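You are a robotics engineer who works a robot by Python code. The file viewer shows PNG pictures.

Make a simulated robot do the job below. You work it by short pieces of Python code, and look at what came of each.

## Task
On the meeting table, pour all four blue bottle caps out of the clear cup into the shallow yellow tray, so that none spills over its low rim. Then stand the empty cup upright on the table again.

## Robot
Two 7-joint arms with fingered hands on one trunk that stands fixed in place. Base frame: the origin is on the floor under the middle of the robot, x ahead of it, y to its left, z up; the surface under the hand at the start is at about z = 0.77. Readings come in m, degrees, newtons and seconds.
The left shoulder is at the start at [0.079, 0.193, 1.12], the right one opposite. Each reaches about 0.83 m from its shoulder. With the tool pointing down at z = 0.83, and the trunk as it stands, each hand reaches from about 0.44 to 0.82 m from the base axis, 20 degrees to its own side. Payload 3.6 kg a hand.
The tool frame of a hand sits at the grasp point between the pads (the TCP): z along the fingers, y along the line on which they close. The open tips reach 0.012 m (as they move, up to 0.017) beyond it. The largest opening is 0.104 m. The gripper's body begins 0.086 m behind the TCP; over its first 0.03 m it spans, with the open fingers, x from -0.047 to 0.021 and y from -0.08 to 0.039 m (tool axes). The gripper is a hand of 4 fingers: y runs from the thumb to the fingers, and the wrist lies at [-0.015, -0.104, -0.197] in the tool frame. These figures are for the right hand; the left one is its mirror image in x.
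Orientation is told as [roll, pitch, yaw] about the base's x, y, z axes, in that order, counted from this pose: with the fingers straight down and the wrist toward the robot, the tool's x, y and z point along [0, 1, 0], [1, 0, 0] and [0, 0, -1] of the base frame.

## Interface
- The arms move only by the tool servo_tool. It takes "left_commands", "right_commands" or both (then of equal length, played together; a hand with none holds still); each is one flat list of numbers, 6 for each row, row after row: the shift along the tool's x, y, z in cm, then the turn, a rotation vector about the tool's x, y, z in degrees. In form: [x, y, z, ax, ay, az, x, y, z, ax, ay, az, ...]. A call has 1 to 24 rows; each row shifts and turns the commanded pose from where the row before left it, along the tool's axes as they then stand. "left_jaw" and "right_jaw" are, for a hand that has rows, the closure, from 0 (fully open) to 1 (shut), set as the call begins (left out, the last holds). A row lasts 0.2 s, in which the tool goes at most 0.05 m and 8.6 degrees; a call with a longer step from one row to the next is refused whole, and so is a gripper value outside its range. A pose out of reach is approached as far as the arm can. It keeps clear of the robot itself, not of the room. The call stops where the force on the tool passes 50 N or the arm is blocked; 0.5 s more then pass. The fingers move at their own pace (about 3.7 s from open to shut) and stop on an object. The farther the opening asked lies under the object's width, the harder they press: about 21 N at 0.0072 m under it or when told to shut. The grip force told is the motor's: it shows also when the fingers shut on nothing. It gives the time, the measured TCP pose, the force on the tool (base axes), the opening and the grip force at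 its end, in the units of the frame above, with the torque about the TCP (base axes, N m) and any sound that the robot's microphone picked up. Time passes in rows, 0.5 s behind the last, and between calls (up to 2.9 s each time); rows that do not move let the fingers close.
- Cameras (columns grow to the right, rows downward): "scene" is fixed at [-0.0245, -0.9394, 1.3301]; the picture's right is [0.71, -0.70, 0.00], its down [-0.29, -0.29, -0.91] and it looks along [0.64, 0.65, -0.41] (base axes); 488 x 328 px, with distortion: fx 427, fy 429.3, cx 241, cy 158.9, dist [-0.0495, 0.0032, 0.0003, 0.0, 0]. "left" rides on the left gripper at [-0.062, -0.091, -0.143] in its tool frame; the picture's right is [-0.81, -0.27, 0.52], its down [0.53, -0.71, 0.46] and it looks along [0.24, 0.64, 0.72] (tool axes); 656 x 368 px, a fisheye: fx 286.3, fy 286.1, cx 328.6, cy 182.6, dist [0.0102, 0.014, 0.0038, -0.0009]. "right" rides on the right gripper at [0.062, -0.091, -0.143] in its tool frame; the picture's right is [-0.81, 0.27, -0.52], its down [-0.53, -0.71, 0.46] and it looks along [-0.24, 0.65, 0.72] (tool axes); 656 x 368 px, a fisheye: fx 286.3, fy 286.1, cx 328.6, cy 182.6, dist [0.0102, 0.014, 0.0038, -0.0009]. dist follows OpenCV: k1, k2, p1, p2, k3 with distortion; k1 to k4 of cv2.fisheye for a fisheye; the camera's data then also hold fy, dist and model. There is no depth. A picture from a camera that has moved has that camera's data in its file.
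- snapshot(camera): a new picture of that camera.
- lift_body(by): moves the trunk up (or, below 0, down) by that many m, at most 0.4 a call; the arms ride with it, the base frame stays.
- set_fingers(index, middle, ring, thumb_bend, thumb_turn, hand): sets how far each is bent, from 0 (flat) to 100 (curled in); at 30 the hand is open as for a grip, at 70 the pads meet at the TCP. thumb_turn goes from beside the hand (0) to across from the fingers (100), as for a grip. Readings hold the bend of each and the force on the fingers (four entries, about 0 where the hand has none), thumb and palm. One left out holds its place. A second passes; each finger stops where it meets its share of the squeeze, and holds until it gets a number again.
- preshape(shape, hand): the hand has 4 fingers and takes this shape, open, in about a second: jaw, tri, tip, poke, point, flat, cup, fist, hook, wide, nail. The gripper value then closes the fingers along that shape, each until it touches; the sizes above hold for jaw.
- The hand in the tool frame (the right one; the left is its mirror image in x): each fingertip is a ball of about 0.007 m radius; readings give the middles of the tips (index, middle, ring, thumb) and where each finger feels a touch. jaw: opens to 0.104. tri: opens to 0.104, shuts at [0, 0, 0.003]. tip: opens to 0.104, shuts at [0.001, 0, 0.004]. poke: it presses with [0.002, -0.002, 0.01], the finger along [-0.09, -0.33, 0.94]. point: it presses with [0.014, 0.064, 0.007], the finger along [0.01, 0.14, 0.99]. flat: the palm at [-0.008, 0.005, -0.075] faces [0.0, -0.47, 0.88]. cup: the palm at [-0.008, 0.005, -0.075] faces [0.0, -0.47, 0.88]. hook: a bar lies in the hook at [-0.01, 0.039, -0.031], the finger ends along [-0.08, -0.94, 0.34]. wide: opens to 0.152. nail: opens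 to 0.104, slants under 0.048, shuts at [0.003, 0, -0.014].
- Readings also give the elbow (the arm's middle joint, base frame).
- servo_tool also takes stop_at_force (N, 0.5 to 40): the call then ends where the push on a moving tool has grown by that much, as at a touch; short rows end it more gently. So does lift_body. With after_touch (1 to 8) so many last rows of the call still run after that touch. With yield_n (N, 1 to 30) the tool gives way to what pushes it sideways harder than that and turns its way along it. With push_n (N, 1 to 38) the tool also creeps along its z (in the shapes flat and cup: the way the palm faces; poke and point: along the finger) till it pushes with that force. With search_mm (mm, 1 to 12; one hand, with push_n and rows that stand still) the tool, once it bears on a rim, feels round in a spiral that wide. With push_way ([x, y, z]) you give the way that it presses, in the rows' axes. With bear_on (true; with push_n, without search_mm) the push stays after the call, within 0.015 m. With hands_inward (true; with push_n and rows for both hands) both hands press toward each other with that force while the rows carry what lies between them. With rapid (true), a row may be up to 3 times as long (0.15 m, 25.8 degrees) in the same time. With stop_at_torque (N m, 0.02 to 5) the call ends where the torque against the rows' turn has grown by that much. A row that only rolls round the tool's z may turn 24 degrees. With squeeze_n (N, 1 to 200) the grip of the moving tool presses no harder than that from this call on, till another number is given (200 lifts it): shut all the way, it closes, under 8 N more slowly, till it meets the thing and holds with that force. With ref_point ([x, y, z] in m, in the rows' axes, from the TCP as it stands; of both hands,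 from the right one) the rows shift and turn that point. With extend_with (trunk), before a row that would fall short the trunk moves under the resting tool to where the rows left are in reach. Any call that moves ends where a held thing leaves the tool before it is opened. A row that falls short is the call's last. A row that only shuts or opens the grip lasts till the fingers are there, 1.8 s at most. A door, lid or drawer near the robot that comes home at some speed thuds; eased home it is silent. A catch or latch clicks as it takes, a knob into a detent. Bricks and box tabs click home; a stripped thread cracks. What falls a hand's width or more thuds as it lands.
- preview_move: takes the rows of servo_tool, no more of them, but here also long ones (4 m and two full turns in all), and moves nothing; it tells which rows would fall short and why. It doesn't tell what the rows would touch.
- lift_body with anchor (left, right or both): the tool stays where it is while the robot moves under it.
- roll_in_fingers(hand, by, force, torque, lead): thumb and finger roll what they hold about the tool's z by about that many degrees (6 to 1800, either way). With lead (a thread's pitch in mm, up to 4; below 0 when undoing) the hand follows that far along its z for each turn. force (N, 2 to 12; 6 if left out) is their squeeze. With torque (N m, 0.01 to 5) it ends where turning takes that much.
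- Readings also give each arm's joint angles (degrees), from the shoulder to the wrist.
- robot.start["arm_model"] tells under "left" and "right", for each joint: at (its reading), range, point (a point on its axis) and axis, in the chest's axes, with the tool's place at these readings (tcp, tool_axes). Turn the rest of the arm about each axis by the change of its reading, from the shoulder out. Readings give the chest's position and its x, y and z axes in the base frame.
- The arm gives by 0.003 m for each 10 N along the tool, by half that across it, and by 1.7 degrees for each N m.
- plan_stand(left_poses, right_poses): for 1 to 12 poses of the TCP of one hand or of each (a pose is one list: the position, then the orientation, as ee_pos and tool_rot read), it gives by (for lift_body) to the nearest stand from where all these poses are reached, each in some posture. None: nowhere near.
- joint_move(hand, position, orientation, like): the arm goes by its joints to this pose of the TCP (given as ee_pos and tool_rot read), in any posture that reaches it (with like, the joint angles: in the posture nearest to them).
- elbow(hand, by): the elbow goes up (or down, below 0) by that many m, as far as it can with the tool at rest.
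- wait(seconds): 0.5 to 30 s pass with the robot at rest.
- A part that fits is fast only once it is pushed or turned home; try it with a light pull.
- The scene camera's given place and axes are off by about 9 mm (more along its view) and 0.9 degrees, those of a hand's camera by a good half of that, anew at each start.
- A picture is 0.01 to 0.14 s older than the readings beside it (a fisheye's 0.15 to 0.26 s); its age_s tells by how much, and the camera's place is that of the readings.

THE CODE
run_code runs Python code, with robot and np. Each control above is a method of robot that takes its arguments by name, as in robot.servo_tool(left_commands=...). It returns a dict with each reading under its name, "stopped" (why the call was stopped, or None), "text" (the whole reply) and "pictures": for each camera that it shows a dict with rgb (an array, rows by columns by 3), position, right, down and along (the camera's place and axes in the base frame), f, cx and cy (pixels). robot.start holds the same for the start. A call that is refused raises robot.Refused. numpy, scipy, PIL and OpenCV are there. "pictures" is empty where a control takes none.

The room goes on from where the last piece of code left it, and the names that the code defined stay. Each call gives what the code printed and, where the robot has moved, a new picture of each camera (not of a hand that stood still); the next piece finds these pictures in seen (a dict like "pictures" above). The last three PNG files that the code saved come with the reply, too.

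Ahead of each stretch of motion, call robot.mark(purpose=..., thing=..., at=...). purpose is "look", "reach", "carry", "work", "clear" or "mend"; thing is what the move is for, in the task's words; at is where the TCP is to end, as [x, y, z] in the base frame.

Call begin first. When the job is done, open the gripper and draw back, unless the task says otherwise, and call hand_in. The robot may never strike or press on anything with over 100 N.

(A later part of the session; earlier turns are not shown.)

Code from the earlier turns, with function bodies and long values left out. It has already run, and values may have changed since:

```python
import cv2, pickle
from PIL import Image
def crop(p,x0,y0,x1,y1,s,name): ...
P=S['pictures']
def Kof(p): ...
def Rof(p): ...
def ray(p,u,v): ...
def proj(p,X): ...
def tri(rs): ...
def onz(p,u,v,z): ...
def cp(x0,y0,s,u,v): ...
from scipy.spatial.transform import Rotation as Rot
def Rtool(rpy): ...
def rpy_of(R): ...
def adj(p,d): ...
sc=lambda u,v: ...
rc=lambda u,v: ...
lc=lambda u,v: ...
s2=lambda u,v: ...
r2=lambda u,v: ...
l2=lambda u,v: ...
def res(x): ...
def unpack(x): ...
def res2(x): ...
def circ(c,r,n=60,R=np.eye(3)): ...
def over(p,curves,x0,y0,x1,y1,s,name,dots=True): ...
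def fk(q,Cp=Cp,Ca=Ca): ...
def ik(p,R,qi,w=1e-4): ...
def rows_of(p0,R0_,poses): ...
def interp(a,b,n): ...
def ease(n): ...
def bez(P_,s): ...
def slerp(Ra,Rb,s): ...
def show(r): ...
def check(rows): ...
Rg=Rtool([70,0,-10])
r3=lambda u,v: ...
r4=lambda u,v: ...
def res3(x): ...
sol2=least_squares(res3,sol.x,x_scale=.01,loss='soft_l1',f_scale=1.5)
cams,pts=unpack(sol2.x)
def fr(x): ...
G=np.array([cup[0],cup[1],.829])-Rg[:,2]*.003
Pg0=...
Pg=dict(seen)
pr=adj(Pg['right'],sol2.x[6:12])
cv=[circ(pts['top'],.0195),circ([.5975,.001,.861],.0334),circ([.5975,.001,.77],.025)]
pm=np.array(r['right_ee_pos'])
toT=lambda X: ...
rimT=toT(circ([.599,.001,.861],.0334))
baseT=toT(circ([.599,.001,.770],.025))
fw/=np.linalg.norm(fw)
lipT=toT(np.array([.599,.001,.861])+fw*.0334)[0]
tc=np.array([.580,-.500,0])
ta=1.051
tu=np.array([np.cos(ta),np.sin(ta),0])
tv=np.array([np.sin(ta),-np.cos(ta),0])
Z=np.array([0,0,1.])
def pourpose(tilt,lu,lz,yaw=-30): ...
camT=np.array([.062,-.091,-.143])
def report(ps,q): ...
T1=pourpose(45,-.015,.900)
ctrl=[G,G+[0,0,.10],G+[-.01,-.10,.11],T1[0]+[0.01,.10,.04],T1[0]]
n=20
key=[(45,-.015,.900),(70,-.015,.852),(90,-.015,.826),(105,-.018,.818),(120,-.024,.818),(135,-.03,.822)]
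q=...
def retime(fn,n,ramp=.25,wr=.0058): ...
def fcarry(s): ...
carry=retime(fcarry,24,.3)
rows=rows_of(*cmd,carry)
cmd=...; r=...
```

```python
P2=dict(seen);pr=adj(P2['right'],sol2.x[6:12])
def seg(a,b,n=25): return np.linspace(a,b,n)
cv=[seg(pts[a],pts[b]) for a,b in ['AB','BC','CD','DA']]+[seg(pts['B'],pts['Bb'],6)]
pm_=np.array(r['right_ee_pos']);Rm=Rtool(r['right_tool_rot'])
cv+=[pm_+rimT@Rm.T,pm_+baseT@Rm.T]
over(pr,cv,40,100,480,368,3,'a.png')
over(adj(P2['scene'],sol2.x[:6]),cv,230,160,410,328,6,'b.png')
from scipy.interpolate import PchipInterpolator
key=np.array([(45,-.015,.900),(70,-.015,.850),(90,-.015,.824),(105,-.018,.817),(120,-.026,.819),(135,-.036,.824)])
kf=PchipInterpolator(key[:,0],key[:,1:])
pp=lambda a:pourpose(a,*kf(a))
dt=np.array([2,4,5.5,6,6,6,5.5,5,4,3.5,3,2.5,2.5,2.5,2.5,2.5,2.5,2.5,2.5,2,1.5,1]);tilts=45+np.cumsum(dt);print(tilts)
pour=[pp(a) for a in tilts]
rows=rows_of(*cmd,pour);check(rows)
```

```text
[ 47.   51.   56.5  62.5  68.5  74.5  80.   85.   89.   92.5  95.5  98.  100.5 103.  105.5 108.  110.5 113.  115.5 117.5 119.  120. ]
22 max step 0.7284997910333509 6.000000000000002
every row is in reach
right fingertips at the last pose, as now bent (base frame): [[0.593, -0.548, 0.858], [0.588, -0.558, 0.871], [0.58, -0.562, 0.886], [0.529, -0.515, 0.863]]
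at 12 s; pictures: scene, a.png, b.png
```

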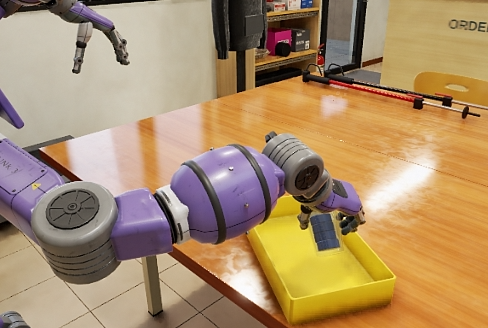

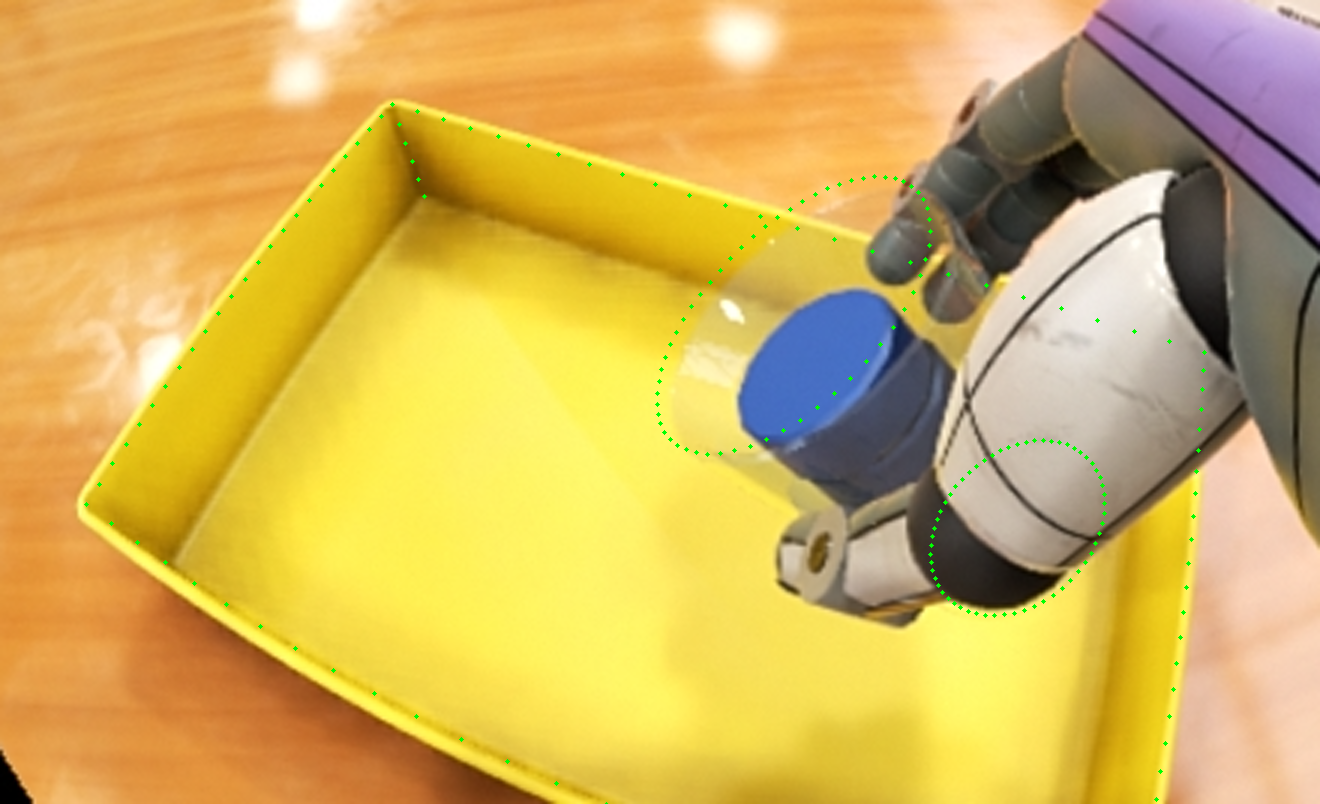

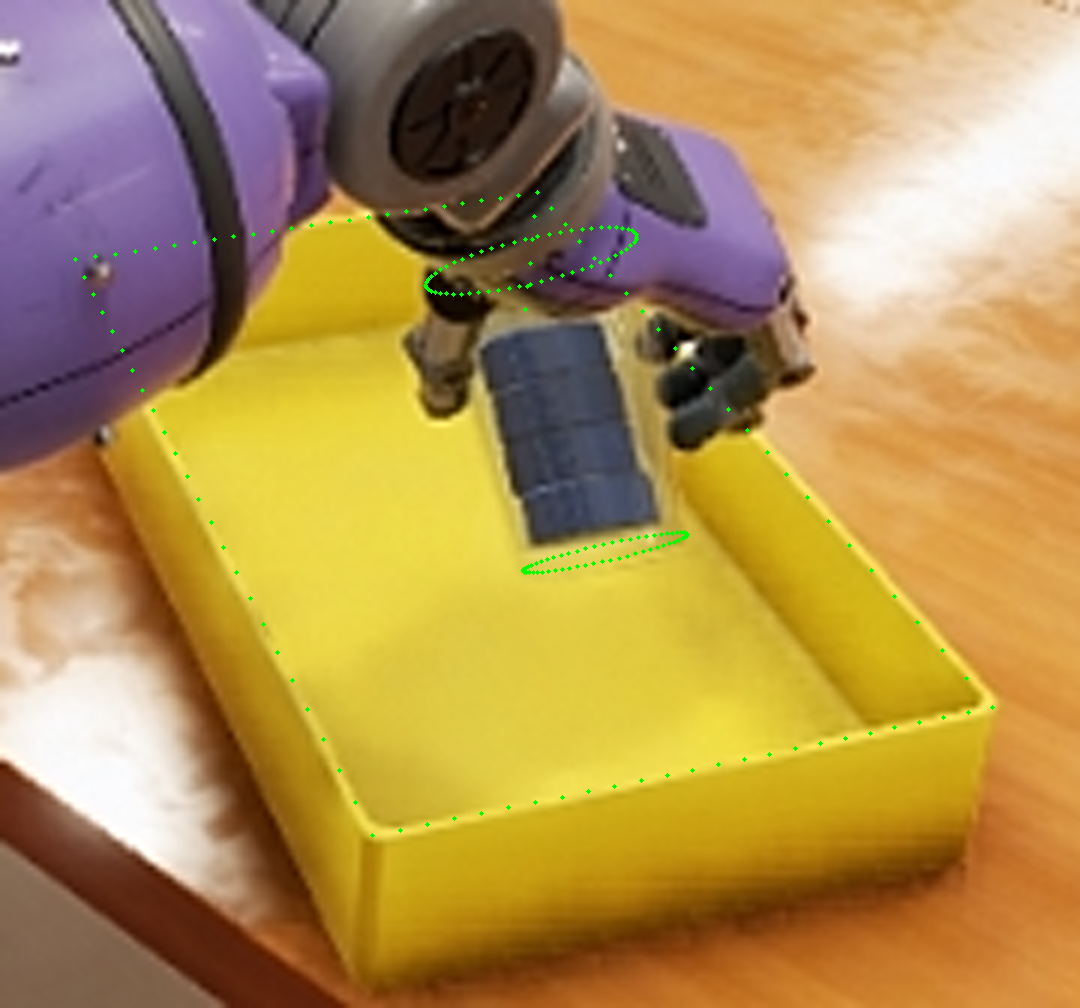

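```python
robot.mark(purpose='work',thing='pour the blue bottle caps from the clear cup into the yellow tray',at=pour[-1][0].tolist())
r=robot.servo_tool(right_commands=rows.ravel().tolist(),squeeze_n=10);show(r);cmd=pour[-1];print(cmd[0],rpy_of(cmd[1]));print(r['text'][:200],r['text'][-400:])
```

```text
stopped None t 17.3
right_ee_pos [0.5615, -0.5305, 0.8653]
right_tool_rot [-49.9, -0.2, -30.1]
right_ft_force [-0.2, 0.3, -0.5]
right_moment [0.04, -0.01, 0.02]
right_finger_gap 0.0559
right_grasp_force 9.9
right_shape jaw
right_bend [48.0, 48.0, 52.0, 49.0, 100.0]
right_finger forces [4.7, 2.7, 1.9, 0.0, 9.3, 0.1]
right_fingertips [[0.0057, 0.036, 0.0035], [-0.0102, 0.0357, 0.0037], [-0.0279, 0.0323, -0.0006], [-0.0003, -0.0359, 0.0033]]
right_touch [[0.0058, 0.0311, 0.0032], [-0.0097, 0.0301, 0.0026], [-0.027, 0.0261, 0.0006], [0.0011, -0.0308, 0.0028]]
right_joint angles [97.5, 55.3, -74.4, 77.7, -160.7, 92.1, -143.5]
right_elbow [0.2642, -0.4342, 1.0463]
right joints allow a turn about the tool's z of [70.0, -30.0]
chest position [0.0612, 0.0005, 1.1295]
[ 0.561  -0.5317  0.8653] [-50.   0. -30.]
t: 17.3
left_ee_pos: [0.4198, -0.0254, 1.1303]
left_tool_rot: [-0.1, -0.1, 0.1]
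left_ft_force: [-0.6, 0.7, 0.5]
left_moment: [0.02, -0.01, 0.06]
left_finger_gap: 0.1035
left_grasp_force: 0.0
left_shap 301, 0.0026], [-0.027, 0.0261, 0.0006], [0.0011, -0.0308, 0.0028]]
right_joint angles: [97.5, 55.3, -74.4, 77.7, -160.7, 92.1, -143.5]
right_elbow: [0.2642, -0.4342, 1.0463]
right joints allow a turn about the tool's z of: [70.0, -30.0]
trunk travel left (down, up): [-0.353, 0.184]
chest position: [0.0612, 0.0005, 1.1295]
chest axes: [[0.8527, 0.0, -0.5223], [0.0, 1.0, 0.0], [0.5223, 0.0, 0.8527]]
at 17 s; pictures: scene, right
```

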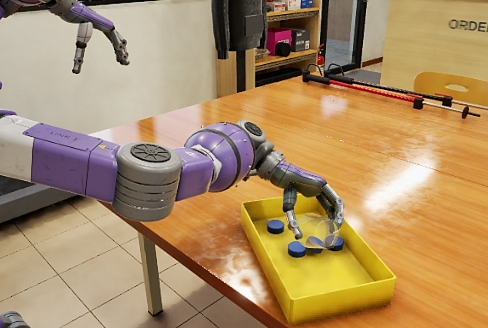

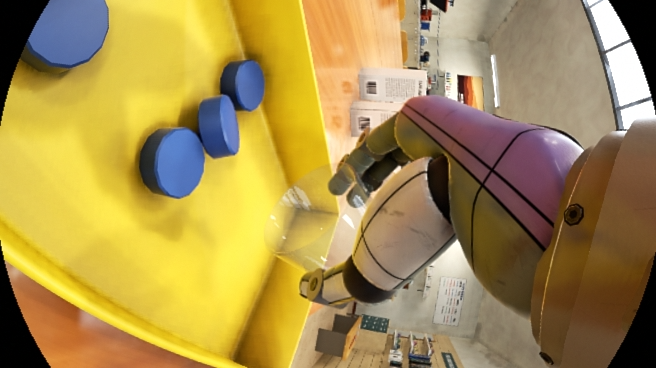

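```python
P3={c:robot.snapshot(camera=c)['pictures'][c] for c in ['scene','right']}
pm_=np.array(r['right_ee_pos']);Rm=Rtool(r['right_tool_rot'])
cv=[pm_+rimT@Rm.T,pm_+baseT@Rm.T]
over(adj(P3['right'],sol2.x[6:12]),cv,250,150,400,310,6,'a.png')
over(adj(P3['scene'],sol2.x[:6]),cv,260,180,370,280,9,'b.png')
crop(P3['scene'],260,180,370,280,9,'c.png')
```

```text
at 17 s; pictures: a.png, b.png, c.png
```

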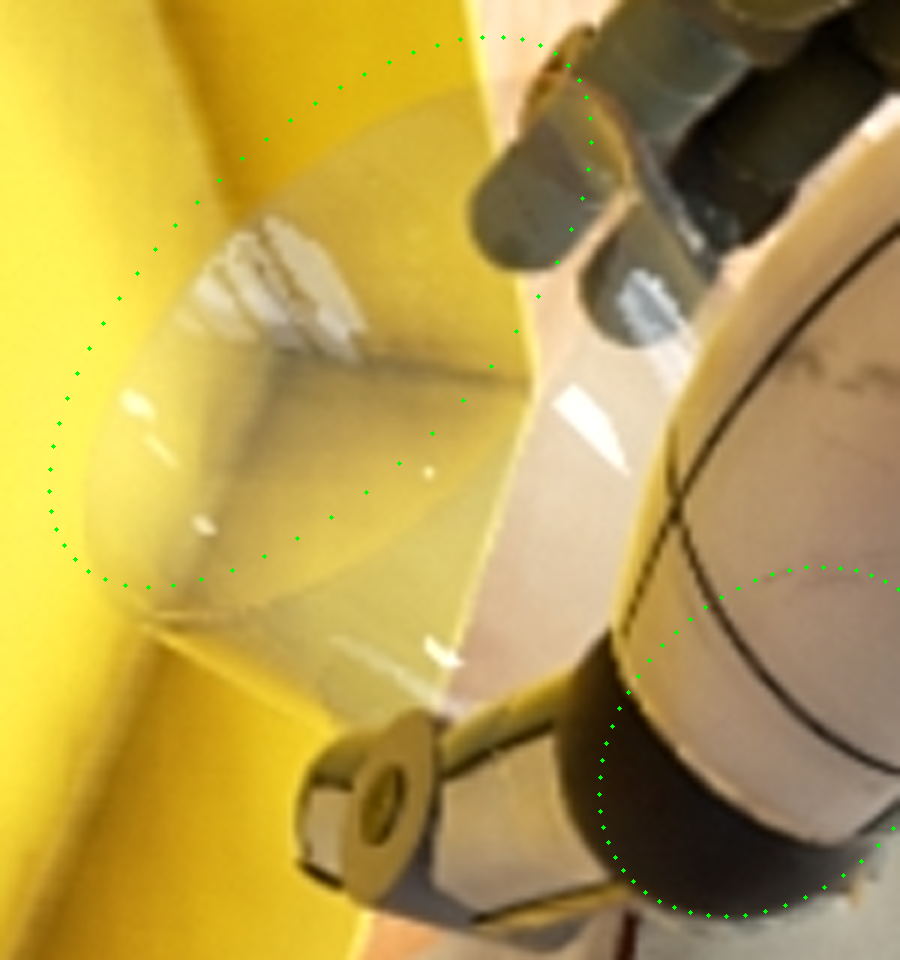

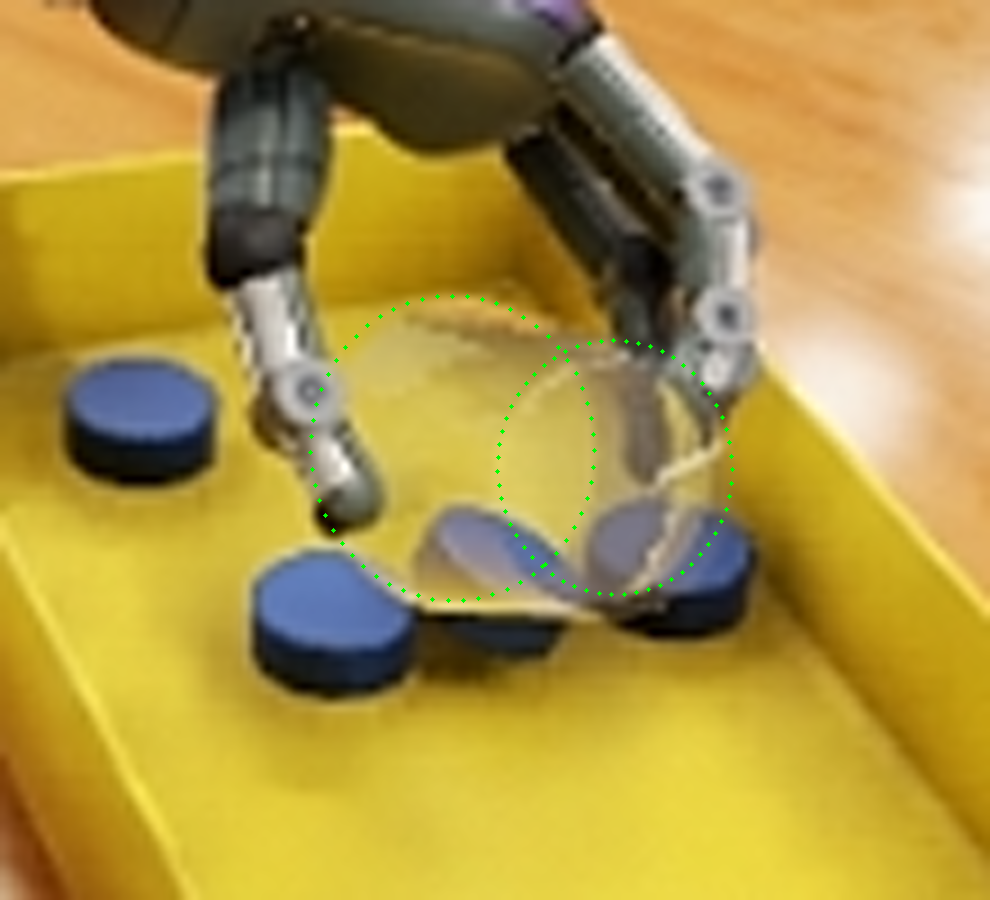

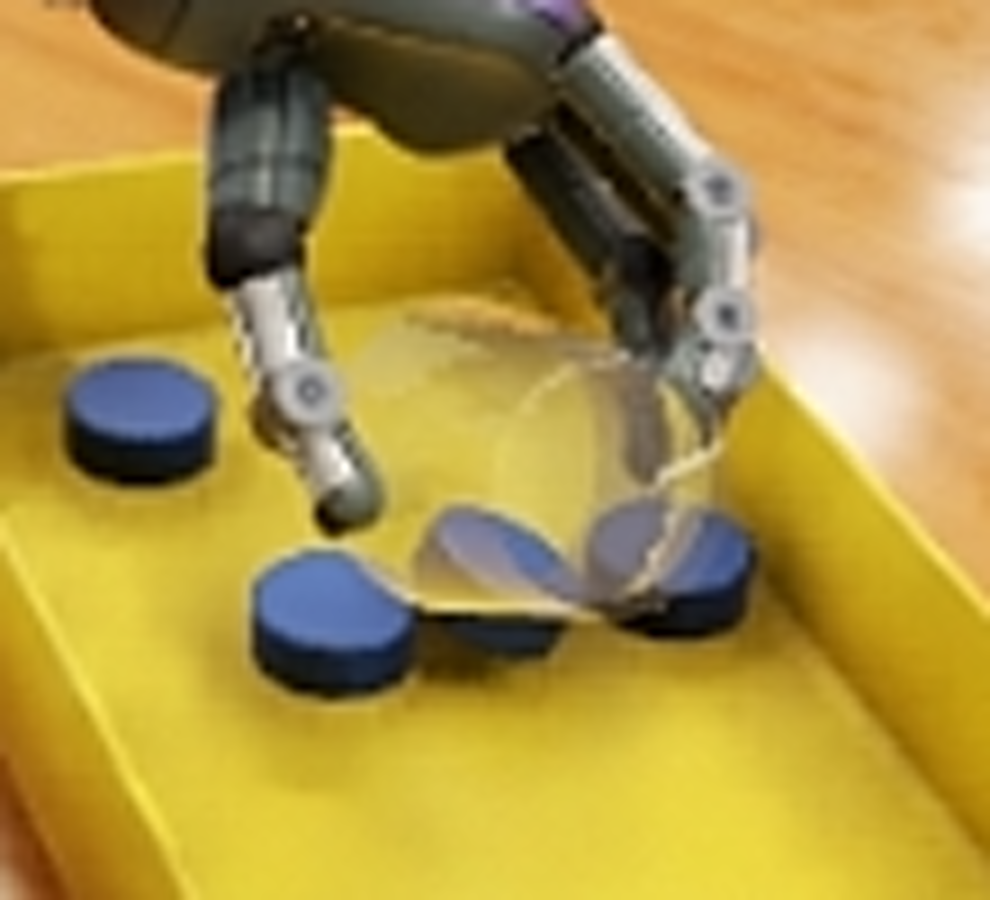

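```python
A0=cmd[0];Gup=G+[0,0,.007]
cb=[A0,A0+[0,0.01,.11],A0+[.01,.16,.10],Gup+[-.005,-.10,.11],Gup+[0,0,.10],Gup]
def fback(s):
    k=np.clip(s/.8,0,1);k=1-(1-k)**1.5 if k<1 else 1;k=k*min(1,.5+s*2.5)
    j=np.clip(s/.85,0,1);j=j*j*(3-2*j)
    return bez(cb,s),Rtool([-50+120*k,0,-30+20*j])
back=retime(fback,24,.22)
q=np.array(r['right_joint angles'])
for ps in back: q=report(ps,q)
rows=rows_of(*cmd,back);check(rows)
```

```text
tilt 119 tcp [ 0.561 -0.531  0.868] base [-0.1   -0.     0.874] lip [-0.025 -0.     0.822] cam [ 0.113 -0.091  0.915] wr [ 0.104 -0.105  1.008] [  98.   56.  -74.   78. -160.   92. -144.] 0.0
tilt 117 tcp [ 0.561 -0.53   0.877] base [-0.099 -0.001  0.88 ] lip [-0.022 -0.001  0.831] cam [ 0.112 -0.092  0.929] wr [ 0.1   -0.106  1.022] [  98.   57.  -73.   79. -159.   92. -144.] 0.0
tilt 113 tcp [ 0.561 -0.526  0.889] base [-0.096 -0.002  0.888] lip [-0.016 -0.003  0.844] cam [ 0.111 -0.094  0.95 ] wr [ 0.093 -0.108  1.042] [  99.   58.  -71.   81. -156.   92. -144.] 0.0
tilt 108 tcp [ 0.562 -0.519  0.902] base [-0.089 -0.005  0.895] lip [-0.005 -0.006  0.859] cam [ 0.111 -0.098  0.976] wr [ 0.083 -0.111  1.067] [ 100.   61.  -68.   84. -152.   91. -143.] 0.0
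tilt 101 tcp [ 0.562 -0.508  0.914] base [-0.078 -0.009  0.899] lip [ 0.01  -0.011  0.874] cam [ 0.109 -0.104  1.005] wr [ 0.07  -0.117  1.091] [ 100.   63.  -65.   87. -146.   89. -142.] 0.0
tilt  92 tcp [ 0.563 -0.494  0.924] base [-0.063 -0.015  0.9  ] lip [ 0.028 -0.018  0.888] cam [ 0.106 -0.111  1.033] wr [ 0.054 -0.123  1.113] [ 100.   66.  -62.   89. -140.   86. -140.] 0.0
tilt  83 tcp [ 0.564 -0.479  0.932] base [-0.045 -0.021  0.899] lip [ 0.047 -0.025  0.901] cam [ 0.1   -0.118  1.056] wr [ 0.038 -0.13   1.127] [  99.   69.  -59.   92. -133.   83. -138.] 0.0
tilt  75 tcp [ 0.565 -0.461  0.938] base [-0.022 -0.029  0.898] lip [ 0.067 -0.034  0.913] cam [ 0.096 -0.127  1.075] wr [ 0.024 -0.137  1.136] [  97.   71.  -56.   94. -127.   78. -135.] 0.0
tilt  67 tcp [ 0.567 -0.435  0.944] base [ 0.007 -0.039  0.897] lip [ 0.094 -0.046  0.925] cam [ 0.098 -0.138  1.09 ] wr [ 0.018 -0.146  1.14 ] [  96.   73.  -54.   96. -121.   74. -132.] 0.0
tilt  60 tcp [ 0.569 -0.406  0.948] base [ 0.039 -0.051  0.896] lip [ 0.121 -0.059  0.935] cam [ 0.102 -0.15   1.1  ] wr [ 0.016 -0.155  1.14 ] [  94.   75.  -53.   99. -116.   69. -129.] 0.0
tilt  52 tcp [ 0.571 -0.375  0.951] base [ 0.074 -0.065  0.895] lip [ 0.151 -0.074  0.944] cam [ 0.108 -0.161  1.106] wr [ 0.017 -0.164  1.134] [  92.   76.  -52.  101. -112.   63. -125.] 0.0
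tilt  45 tcp [ 0.574 -0.343  0.952] base [ 0.111 -0.079  0.893] lip [ 0.181 -0.09   0.951] cam [ 0.117 -0.173  1.108] wr [ 0.023 -0.173  1.125] [  90.   76.  -52.  104. -110.   57. -122.] 0.0
tilt  38 tcp [ 0.576 -0.308  0.952] base [ 0.15  -0.095  0.89 ] lip [ 0.212 -0.106  0.956] cam [ 0.128 -0.185  1.107] wr [ 0.033 -0.182  1.112] [  87.   75.  -51.  106. -108.   52. -118.] 0.0
tilt  32 tcp [ 0.579 -0.272  0.951] base [ 0.189 -0.112  0.888] lip [ 0.243 -0.123  0.96 ] cam [ 0.141 -0.196  1.102] wr [ 0.046 -0.191  1.097] [  85.   74.  -51.  108. -108.   46. -114.] 0.0
tilt  26 tcp [ 0.581 -0.235  0.949] base [ 0.23  -0.129  0.885] lip [ 0.275 -0.14   0.963] cam [ 0.156 -0.207  1.094] wr [ 0.063 -0.199  1.079] [  83.   72.  -51.  109. -110.   40. -110.] 0.0
tilt  19 tcp [ 0.584 -0.196  0.945] base [ 0.271 -0.148  0.881] lip [ 0.308 -0.157  0.964] cam [ 0.174 -0.218  1.084] wr [ 0.083 -0.208  1.059] [  80.   68.  -51.  110. -113.   35. -106.] 0.0
tilt  14 tcp [ 0.587 -0.157  0.94 ] base [ 0.313 -0.167  0.877] lip [ 0.341 -0.175  0.964] cam [ 0.194 -0.228  1.071] wr [ 0.106 -0.217  1.037] [  77.   64.  -51.  110. -117.   31. -101.] 0.0
tilt   8 tcp [ 0.59  -0.117  0.933] base [ 0.355 -0.186  0.871] lip [ 0.374 -0.193  0.96 ] cam [ 0.217 -0.239  1.054] wr [ 0.133 -0.227  1.012] [  74.   58.  -50.  109. -122.   27.  -98.] 0.0
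tilt   3 tcp [ 0.592 -0.076  0.921] base [ 0.397 -0.207  0.862] lip [ 0.409 -0.211  0.952] cam [ 0.243 -0.251  1.034] wr [ 0.163 -0.238  0.984] [  71.   51.  -49.  107. -127.   24.  -95.] 0.0
tilt   0 tcp [ 0.595 -0.038  0.904] base [ 0.422 -0.194  0.846] lip [ 0.441 -0.227  0.937] cam [ 0.271 -0.264  1.011] wr [ 0.193 -0.251  0.958] [  68.   44.  -48.  104. -133.   23.  -94.] 0.0
tilt   0 tcp [ 0.596 -0.013  0.88 ] base [ 0.445 -0.206  0.822] lip [ 0.464 -0.239  0.913] cam [ 0.293 -0.275  0.987] wr [ 0.216 -0.261  0.934] [  66.   39.  -48.  101. -138.   23.  -94.] 0.0
tilt   0 tcp [ 0.597 -0.004  0.857] base [ 0.453 -0.21   0.799] lip [ 0.472 -0.243  0.89 ] cam [ 0.302 -0.279  0.964] wr [ 0.225 -0.266  0.91 ] [  64.   36.  -49.   98. -140.   20.  -95.] 0.0
tilt   0 tcp [ 0.597 -0.002  0.842] base [ 0.455 -0.211  0.784] lip [ 0.474 -0.244  0.875] cam [ 0.303 -0.28   0.949] wr [ 0.226 -0.266  0.895] [  64.   35.  -50.   96. -140.   18.  -96.] 0.0
tilt   0 tcp [ 0.597 -0.002  0.837] base [ 0.455 -0.211  0.779] lip [ 0.474 -0.244  0.87 ] cam [ 0.304 -0.28   0.944] wr [ 0.226 -0.267  0.89 ] [  64.   35.  -51.   95. -140.   17.  -96.] 0.0
24 max step 4.284731845123535 8.681049489925924
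every row is in reach
right fingertips at the last pose, as now bent (base frame): [[0.634, -0.002, 0.841], [0.633, -0.007, 0.826], [0.627, -0.016, 0.811], [0.563, 0.008, 0.836]]
at 17 s; pictures: scene
```

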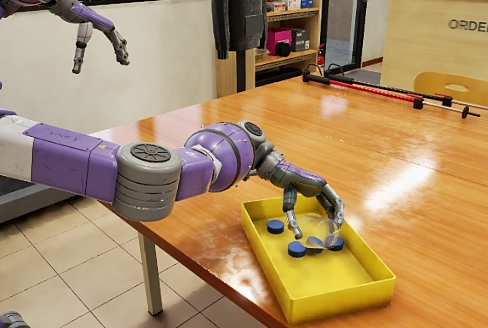

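```python
back=retime(fback,24,.24,wr=.007)
rows=rows_of(*cmd,back)
if check(rows) and np.linalg.norm(rows[:,3:],axis=1).max()<8.55:
    robot.mark(purpose='carry',thing='empty clear cup',at=G.tolist())
    r=robot.servo_tool(right_commands=rows.ravel().tolist());show(r);cmd=back[-1]
    if r['stopped'] is None and np.linalg.norm(np.array(r['right_ee_pos'])-cmd[0])<.004:
        dn=[(cmd[0]-Z*d,Rg) for d in [.0025,.0045,.006,.0072,.0084,.0096,.0108]]
        r=robot.servo_tool(right_commands=rows_of(*cmd,dn).ravel().tolist(),stop_at_force=2.5);show(r)
```

```text
24 max step 4.336946508997816 8.418633252659163
every row is in reach
right fingertips at the last pose, as now bent (base frame): [[0.634, -0.002, 0.841], [0.633, -0.007, 0.826], [0.628, -0.016, 0.81], [0.563, 0.008, 0.836]]
stopped None t 22.4
right_ee_pos [0.5964, -0.0018, 0.8368]
right_tool_rot [70.1, 0.2, -10.2]
right_ft_force [1.2, 0.1, -0.4]
right_moment [-0.03, 0.0, 0.03]
right_finger_gap 0.056
right_grasp_force 10.1
right_shape jaw
right_bend [48.0, 48.0, 51.0, 49.0, 100.0]
right_finger forces [4.9, 2.8, 1.6, 0.0, 9.0, 0.0]
right_fingertips [[0.0057, 0.036, 0.0035], [-0.0118, 0.0365, 0.0037], [-0.0262, 0.0322, -0.0005], [-0.0003, -0.0359, 0.0033]]
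right_touch [[0.0057, 0.0317, 0.0039], [-0.0106, 0.0292, 0.0039], [-0.0263, 0.0274, 0.0004], [0.0006, -0.0311, 0.0032]]
right_joint angles [64.2, 35.6, -51.8, 95.6, -142.2, 17.2, -92.9]
right_elbow [0.2407, -0.3562, 0.9032]
right joints allow a turn about the tool's z of [150.0, -100.0]
chest position [0.0611, 0.0005, 1.1296]
stopped stopped in row 7 (right hand): the force on the tool changed by as much as was asked; the commanded pose now lies on the row's line, as far along as the tool got t 24.3
right_ee_pos [0.5965, -0.0013, 0.8289]
right_tool_rot [70.1, 0.0, -10.2]
right_ft_force [0.2, 0.4, 0.9]
right_moment [0.01, -0.03, 0.02]
right_finger_gap 0.0559
right_grasp_force 10.1
right_shape jaw
right_bend [48.0, 48.0, 51.0, 49.0, 100.0]
right_finger forces [4.9, 2.5, 1.7, 0.0, 8.9, 0.0]
right_fingertips [[0.0057, 0.036, 0.0035], [-0.0113, 0.0361, 0.0044], [-0.0277, 0.0322, 0.0006], [0.0011, -0.036, 0.0033]]
right_touch [[0.0054, 0.0307, 0.0028], [-0.0102, 0.0302, 0.0031], [-0.0264, 0.0274, 0.0019], [0.0005, -0.031, 0.0031]]
right_joint angles [64.0, 35.2, -52.2, 94.6, -142.4, 16.0, -93.4]
right_elbow [0.239, -0.3555, 0.9054]
right joints allow a turn about the tool's z of [150.0, -100.0]
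chest position [0.061, 0.0005, 1.1296]
at 24 s; pictures: scene, right
```

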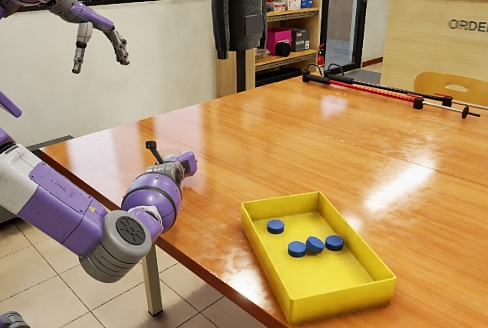

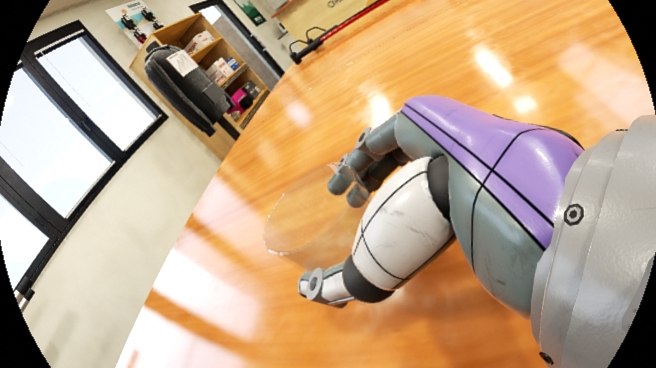

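```python
cur=(np.array(r['right_ee_pos']),Rg)
E=np.array([.565,-.125,.99])
cr=[cur[0],cur[0]-Rg[:,2]*.09,cur[0]-Rg[:,2]*.12+[0,0,.02],E]
ret=retime(lambda s:(bez(cr,s),Rg),10,.4)
rows=rows_of(*cur,ret)
if check(rows):
    robot.mark(purpose='clear',thing='empty clear cup',at=E.tolist())
    r=robot.servo_tool(right_commands=[0]*6,right_jaw=0.05);show(r)
    if r['right_finger_gap']>.085:
        r=robot.servo_tool(right_commands=rows.ravel().tolist());show(r)
```

```text
10 max step 3.6738100630785264 0.0
every row is in reach
right fingertips at the last pose, as now bent (base frame): [[0.602, -0.125, 0.995], [0.601, -0.131, 0.979], [0.596, -0.14, 0.964], [0.531, -0.115, 0.99]]
stopped None t 25.9
right_ee_pos [0.5966, -0.0011, 0.8289]
right_tool_rot [70.1, 0.0, -10.2]
right_ft_force [0.0, 0.3, 1.2]
right_mean force [-0.05, -0.08, 0.22]
right_moment [0.01, 0.0, -0.03]
right_finger_gap 0.0978
right_grasp_force 0.0
right_shape jaw
right_bend [33.0, 32.0, 32.0, 33.0, 97.0]
right_finger forces [0.0, 0.1, 0.1, 0.0, 0.0, 0.0]
right_fingertips [[0.0055, 0.0536, 0.0042], [-0.0114, 0.057, 0.0039], [-0.0277, 0.0567, -0.0003], [-0.0004, -0.0569, 0.0017]]
right_joint angles [64.0, 35.2, -52.2, 94.6, -142.3, 16.0, -93.4]
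right_elbow [0.239, -0.3555, 0.9054]
right joints allow a turn about the tool's z of [150.0, -100.0]
chest position [0.0611, 0.0005, 1.1296]
stopped None t 28.4
right_ee_pos [0.5646, -0.1253, 0.99]
right_tool_rot [70.1, 0.0, -10.2]
right_ft_force [0.1, -0.3, 0.4]
right_moment [-0.01, -0.03, 0.0]
right_finger_gap 0.0981
right_grasp_force 0.0
right_shape jaw
right_bend [33.0, 32.0, 32.0, 33.0, 97.0]
right_finger forces [0.0, 0.0, 0.0, 0.1, 0.0, 0.1]
right_fingertips [[0.0055, 0.0536, 0.0042], [-0.0114, 0.057, 0.0039], [-0.0277, 0.0567, -0.0003], [-0.0004, -0.0569, 0.0017]]
right_joint angles [85.1, 67.7, -60.9, 114.9, -112.1, 16.9, -93.8]
right_elbow [0.1992, -0.4708, 1.0468]
right joints allow a turn about the tool's z of [360.0, -10.0]
chest position [0.0612, 0.0005, 1.1292]
at 28 s; pictures: scene, right
```

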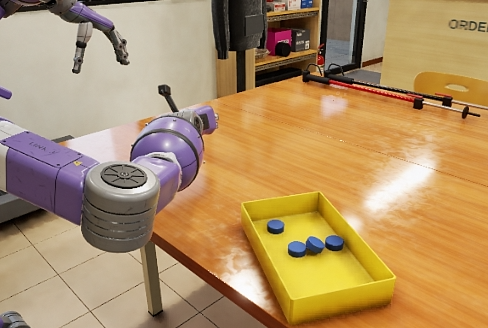

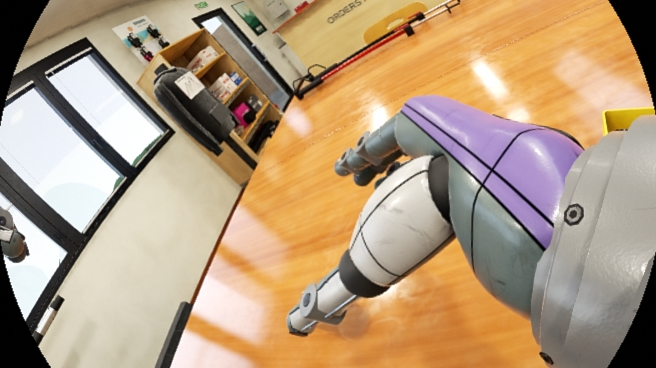

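```python
P4={c:robot.snapshot(camera=c)['pictures'][c] for c in ['left','right']}
a=cv2.resize(P4['left']['rgb'][170:250,335:420],None,fx=7,fy=7,interpolation=cv2.INTER_CUBIC)
b=cv2.resize(P['left']['rgb'][170:250,335:420],None,fx=7,fy=7,interpolation=cv2.INTER_CUBIC)
Image.fromarray(np.hstack([a,b])).save('a.png')
crop(P4['left'],330,20,656,260,3,'b.png')
over(adj(P4['right'],sol2.x[6:12]),[circ([.5965,-.001,.860],.0334,24),circ([.5965,-.001,.77],.025,24)],265,280,390,368,8,'c.png')
```

```text
at 28 s; pictures: a.png, b.png, c.png
```

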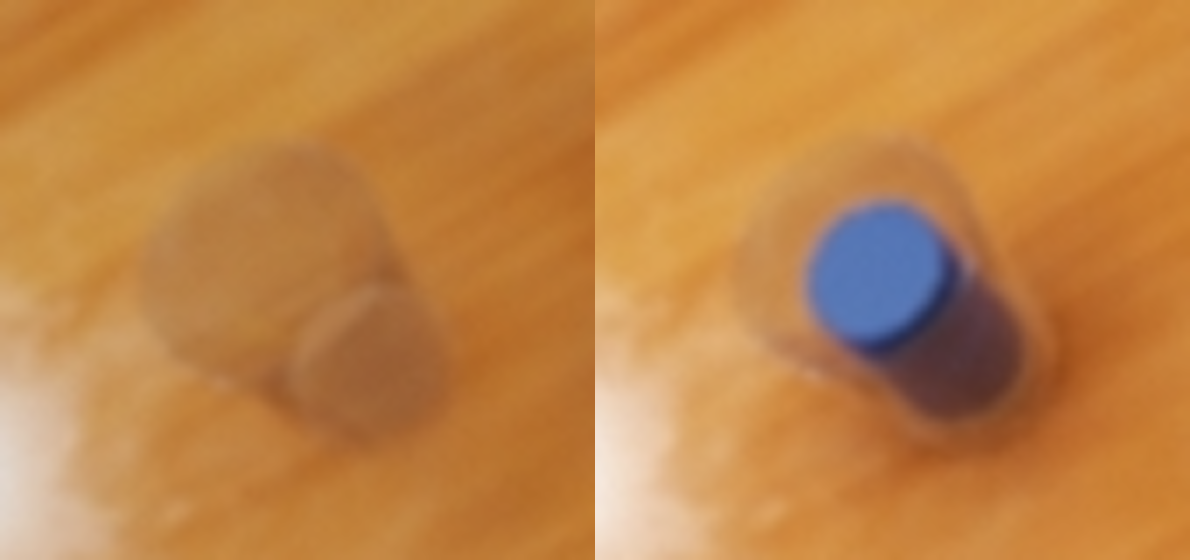

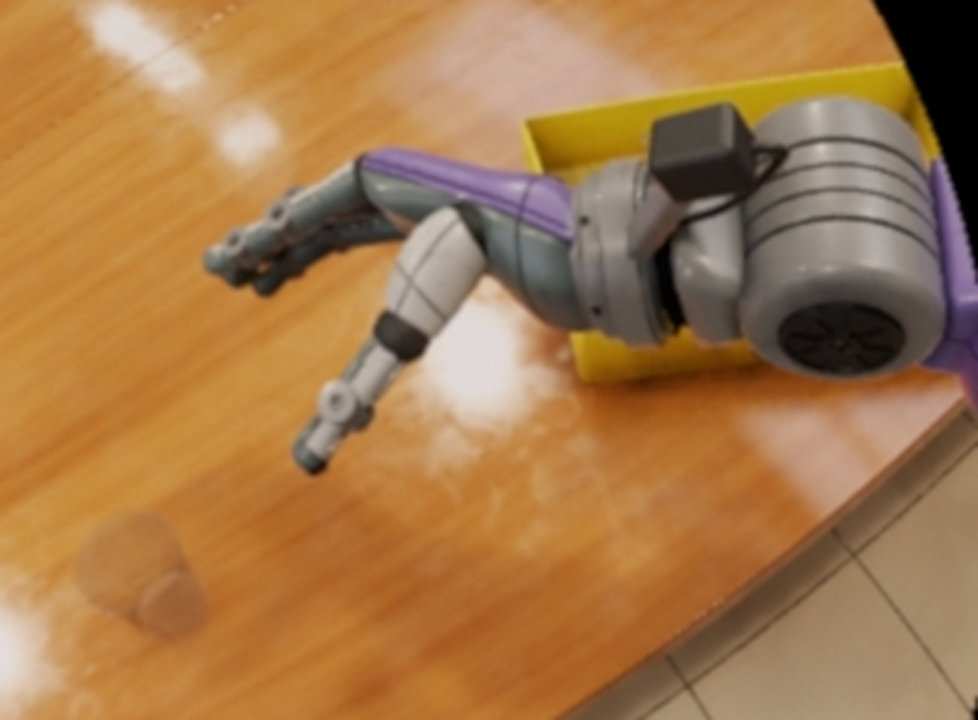

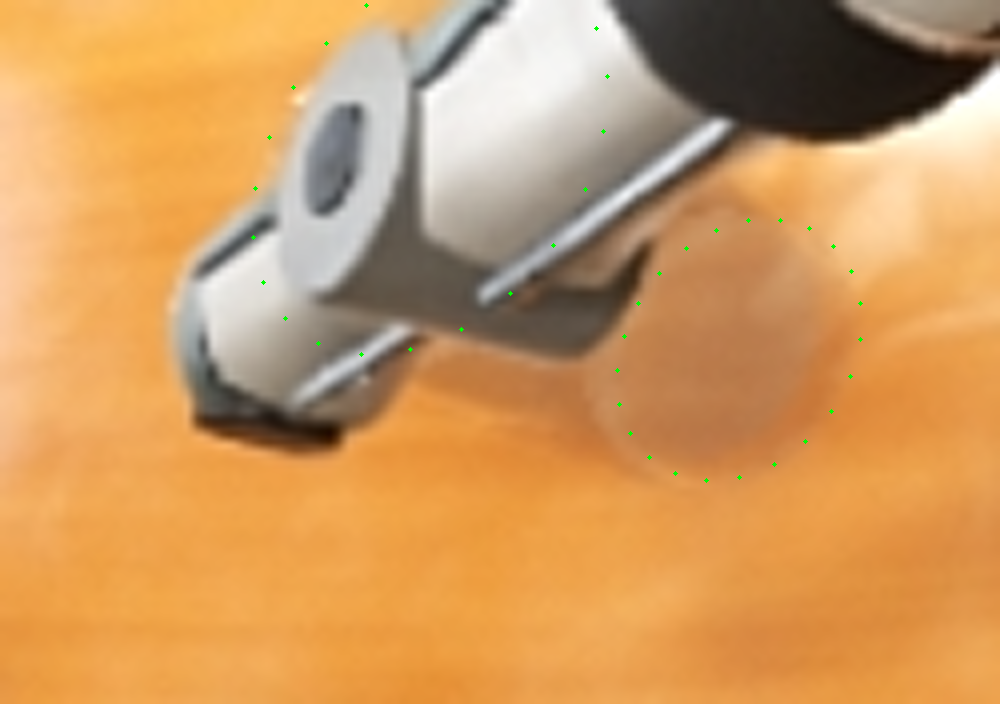

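Request:
hand_in()

```text
Handed in.
```

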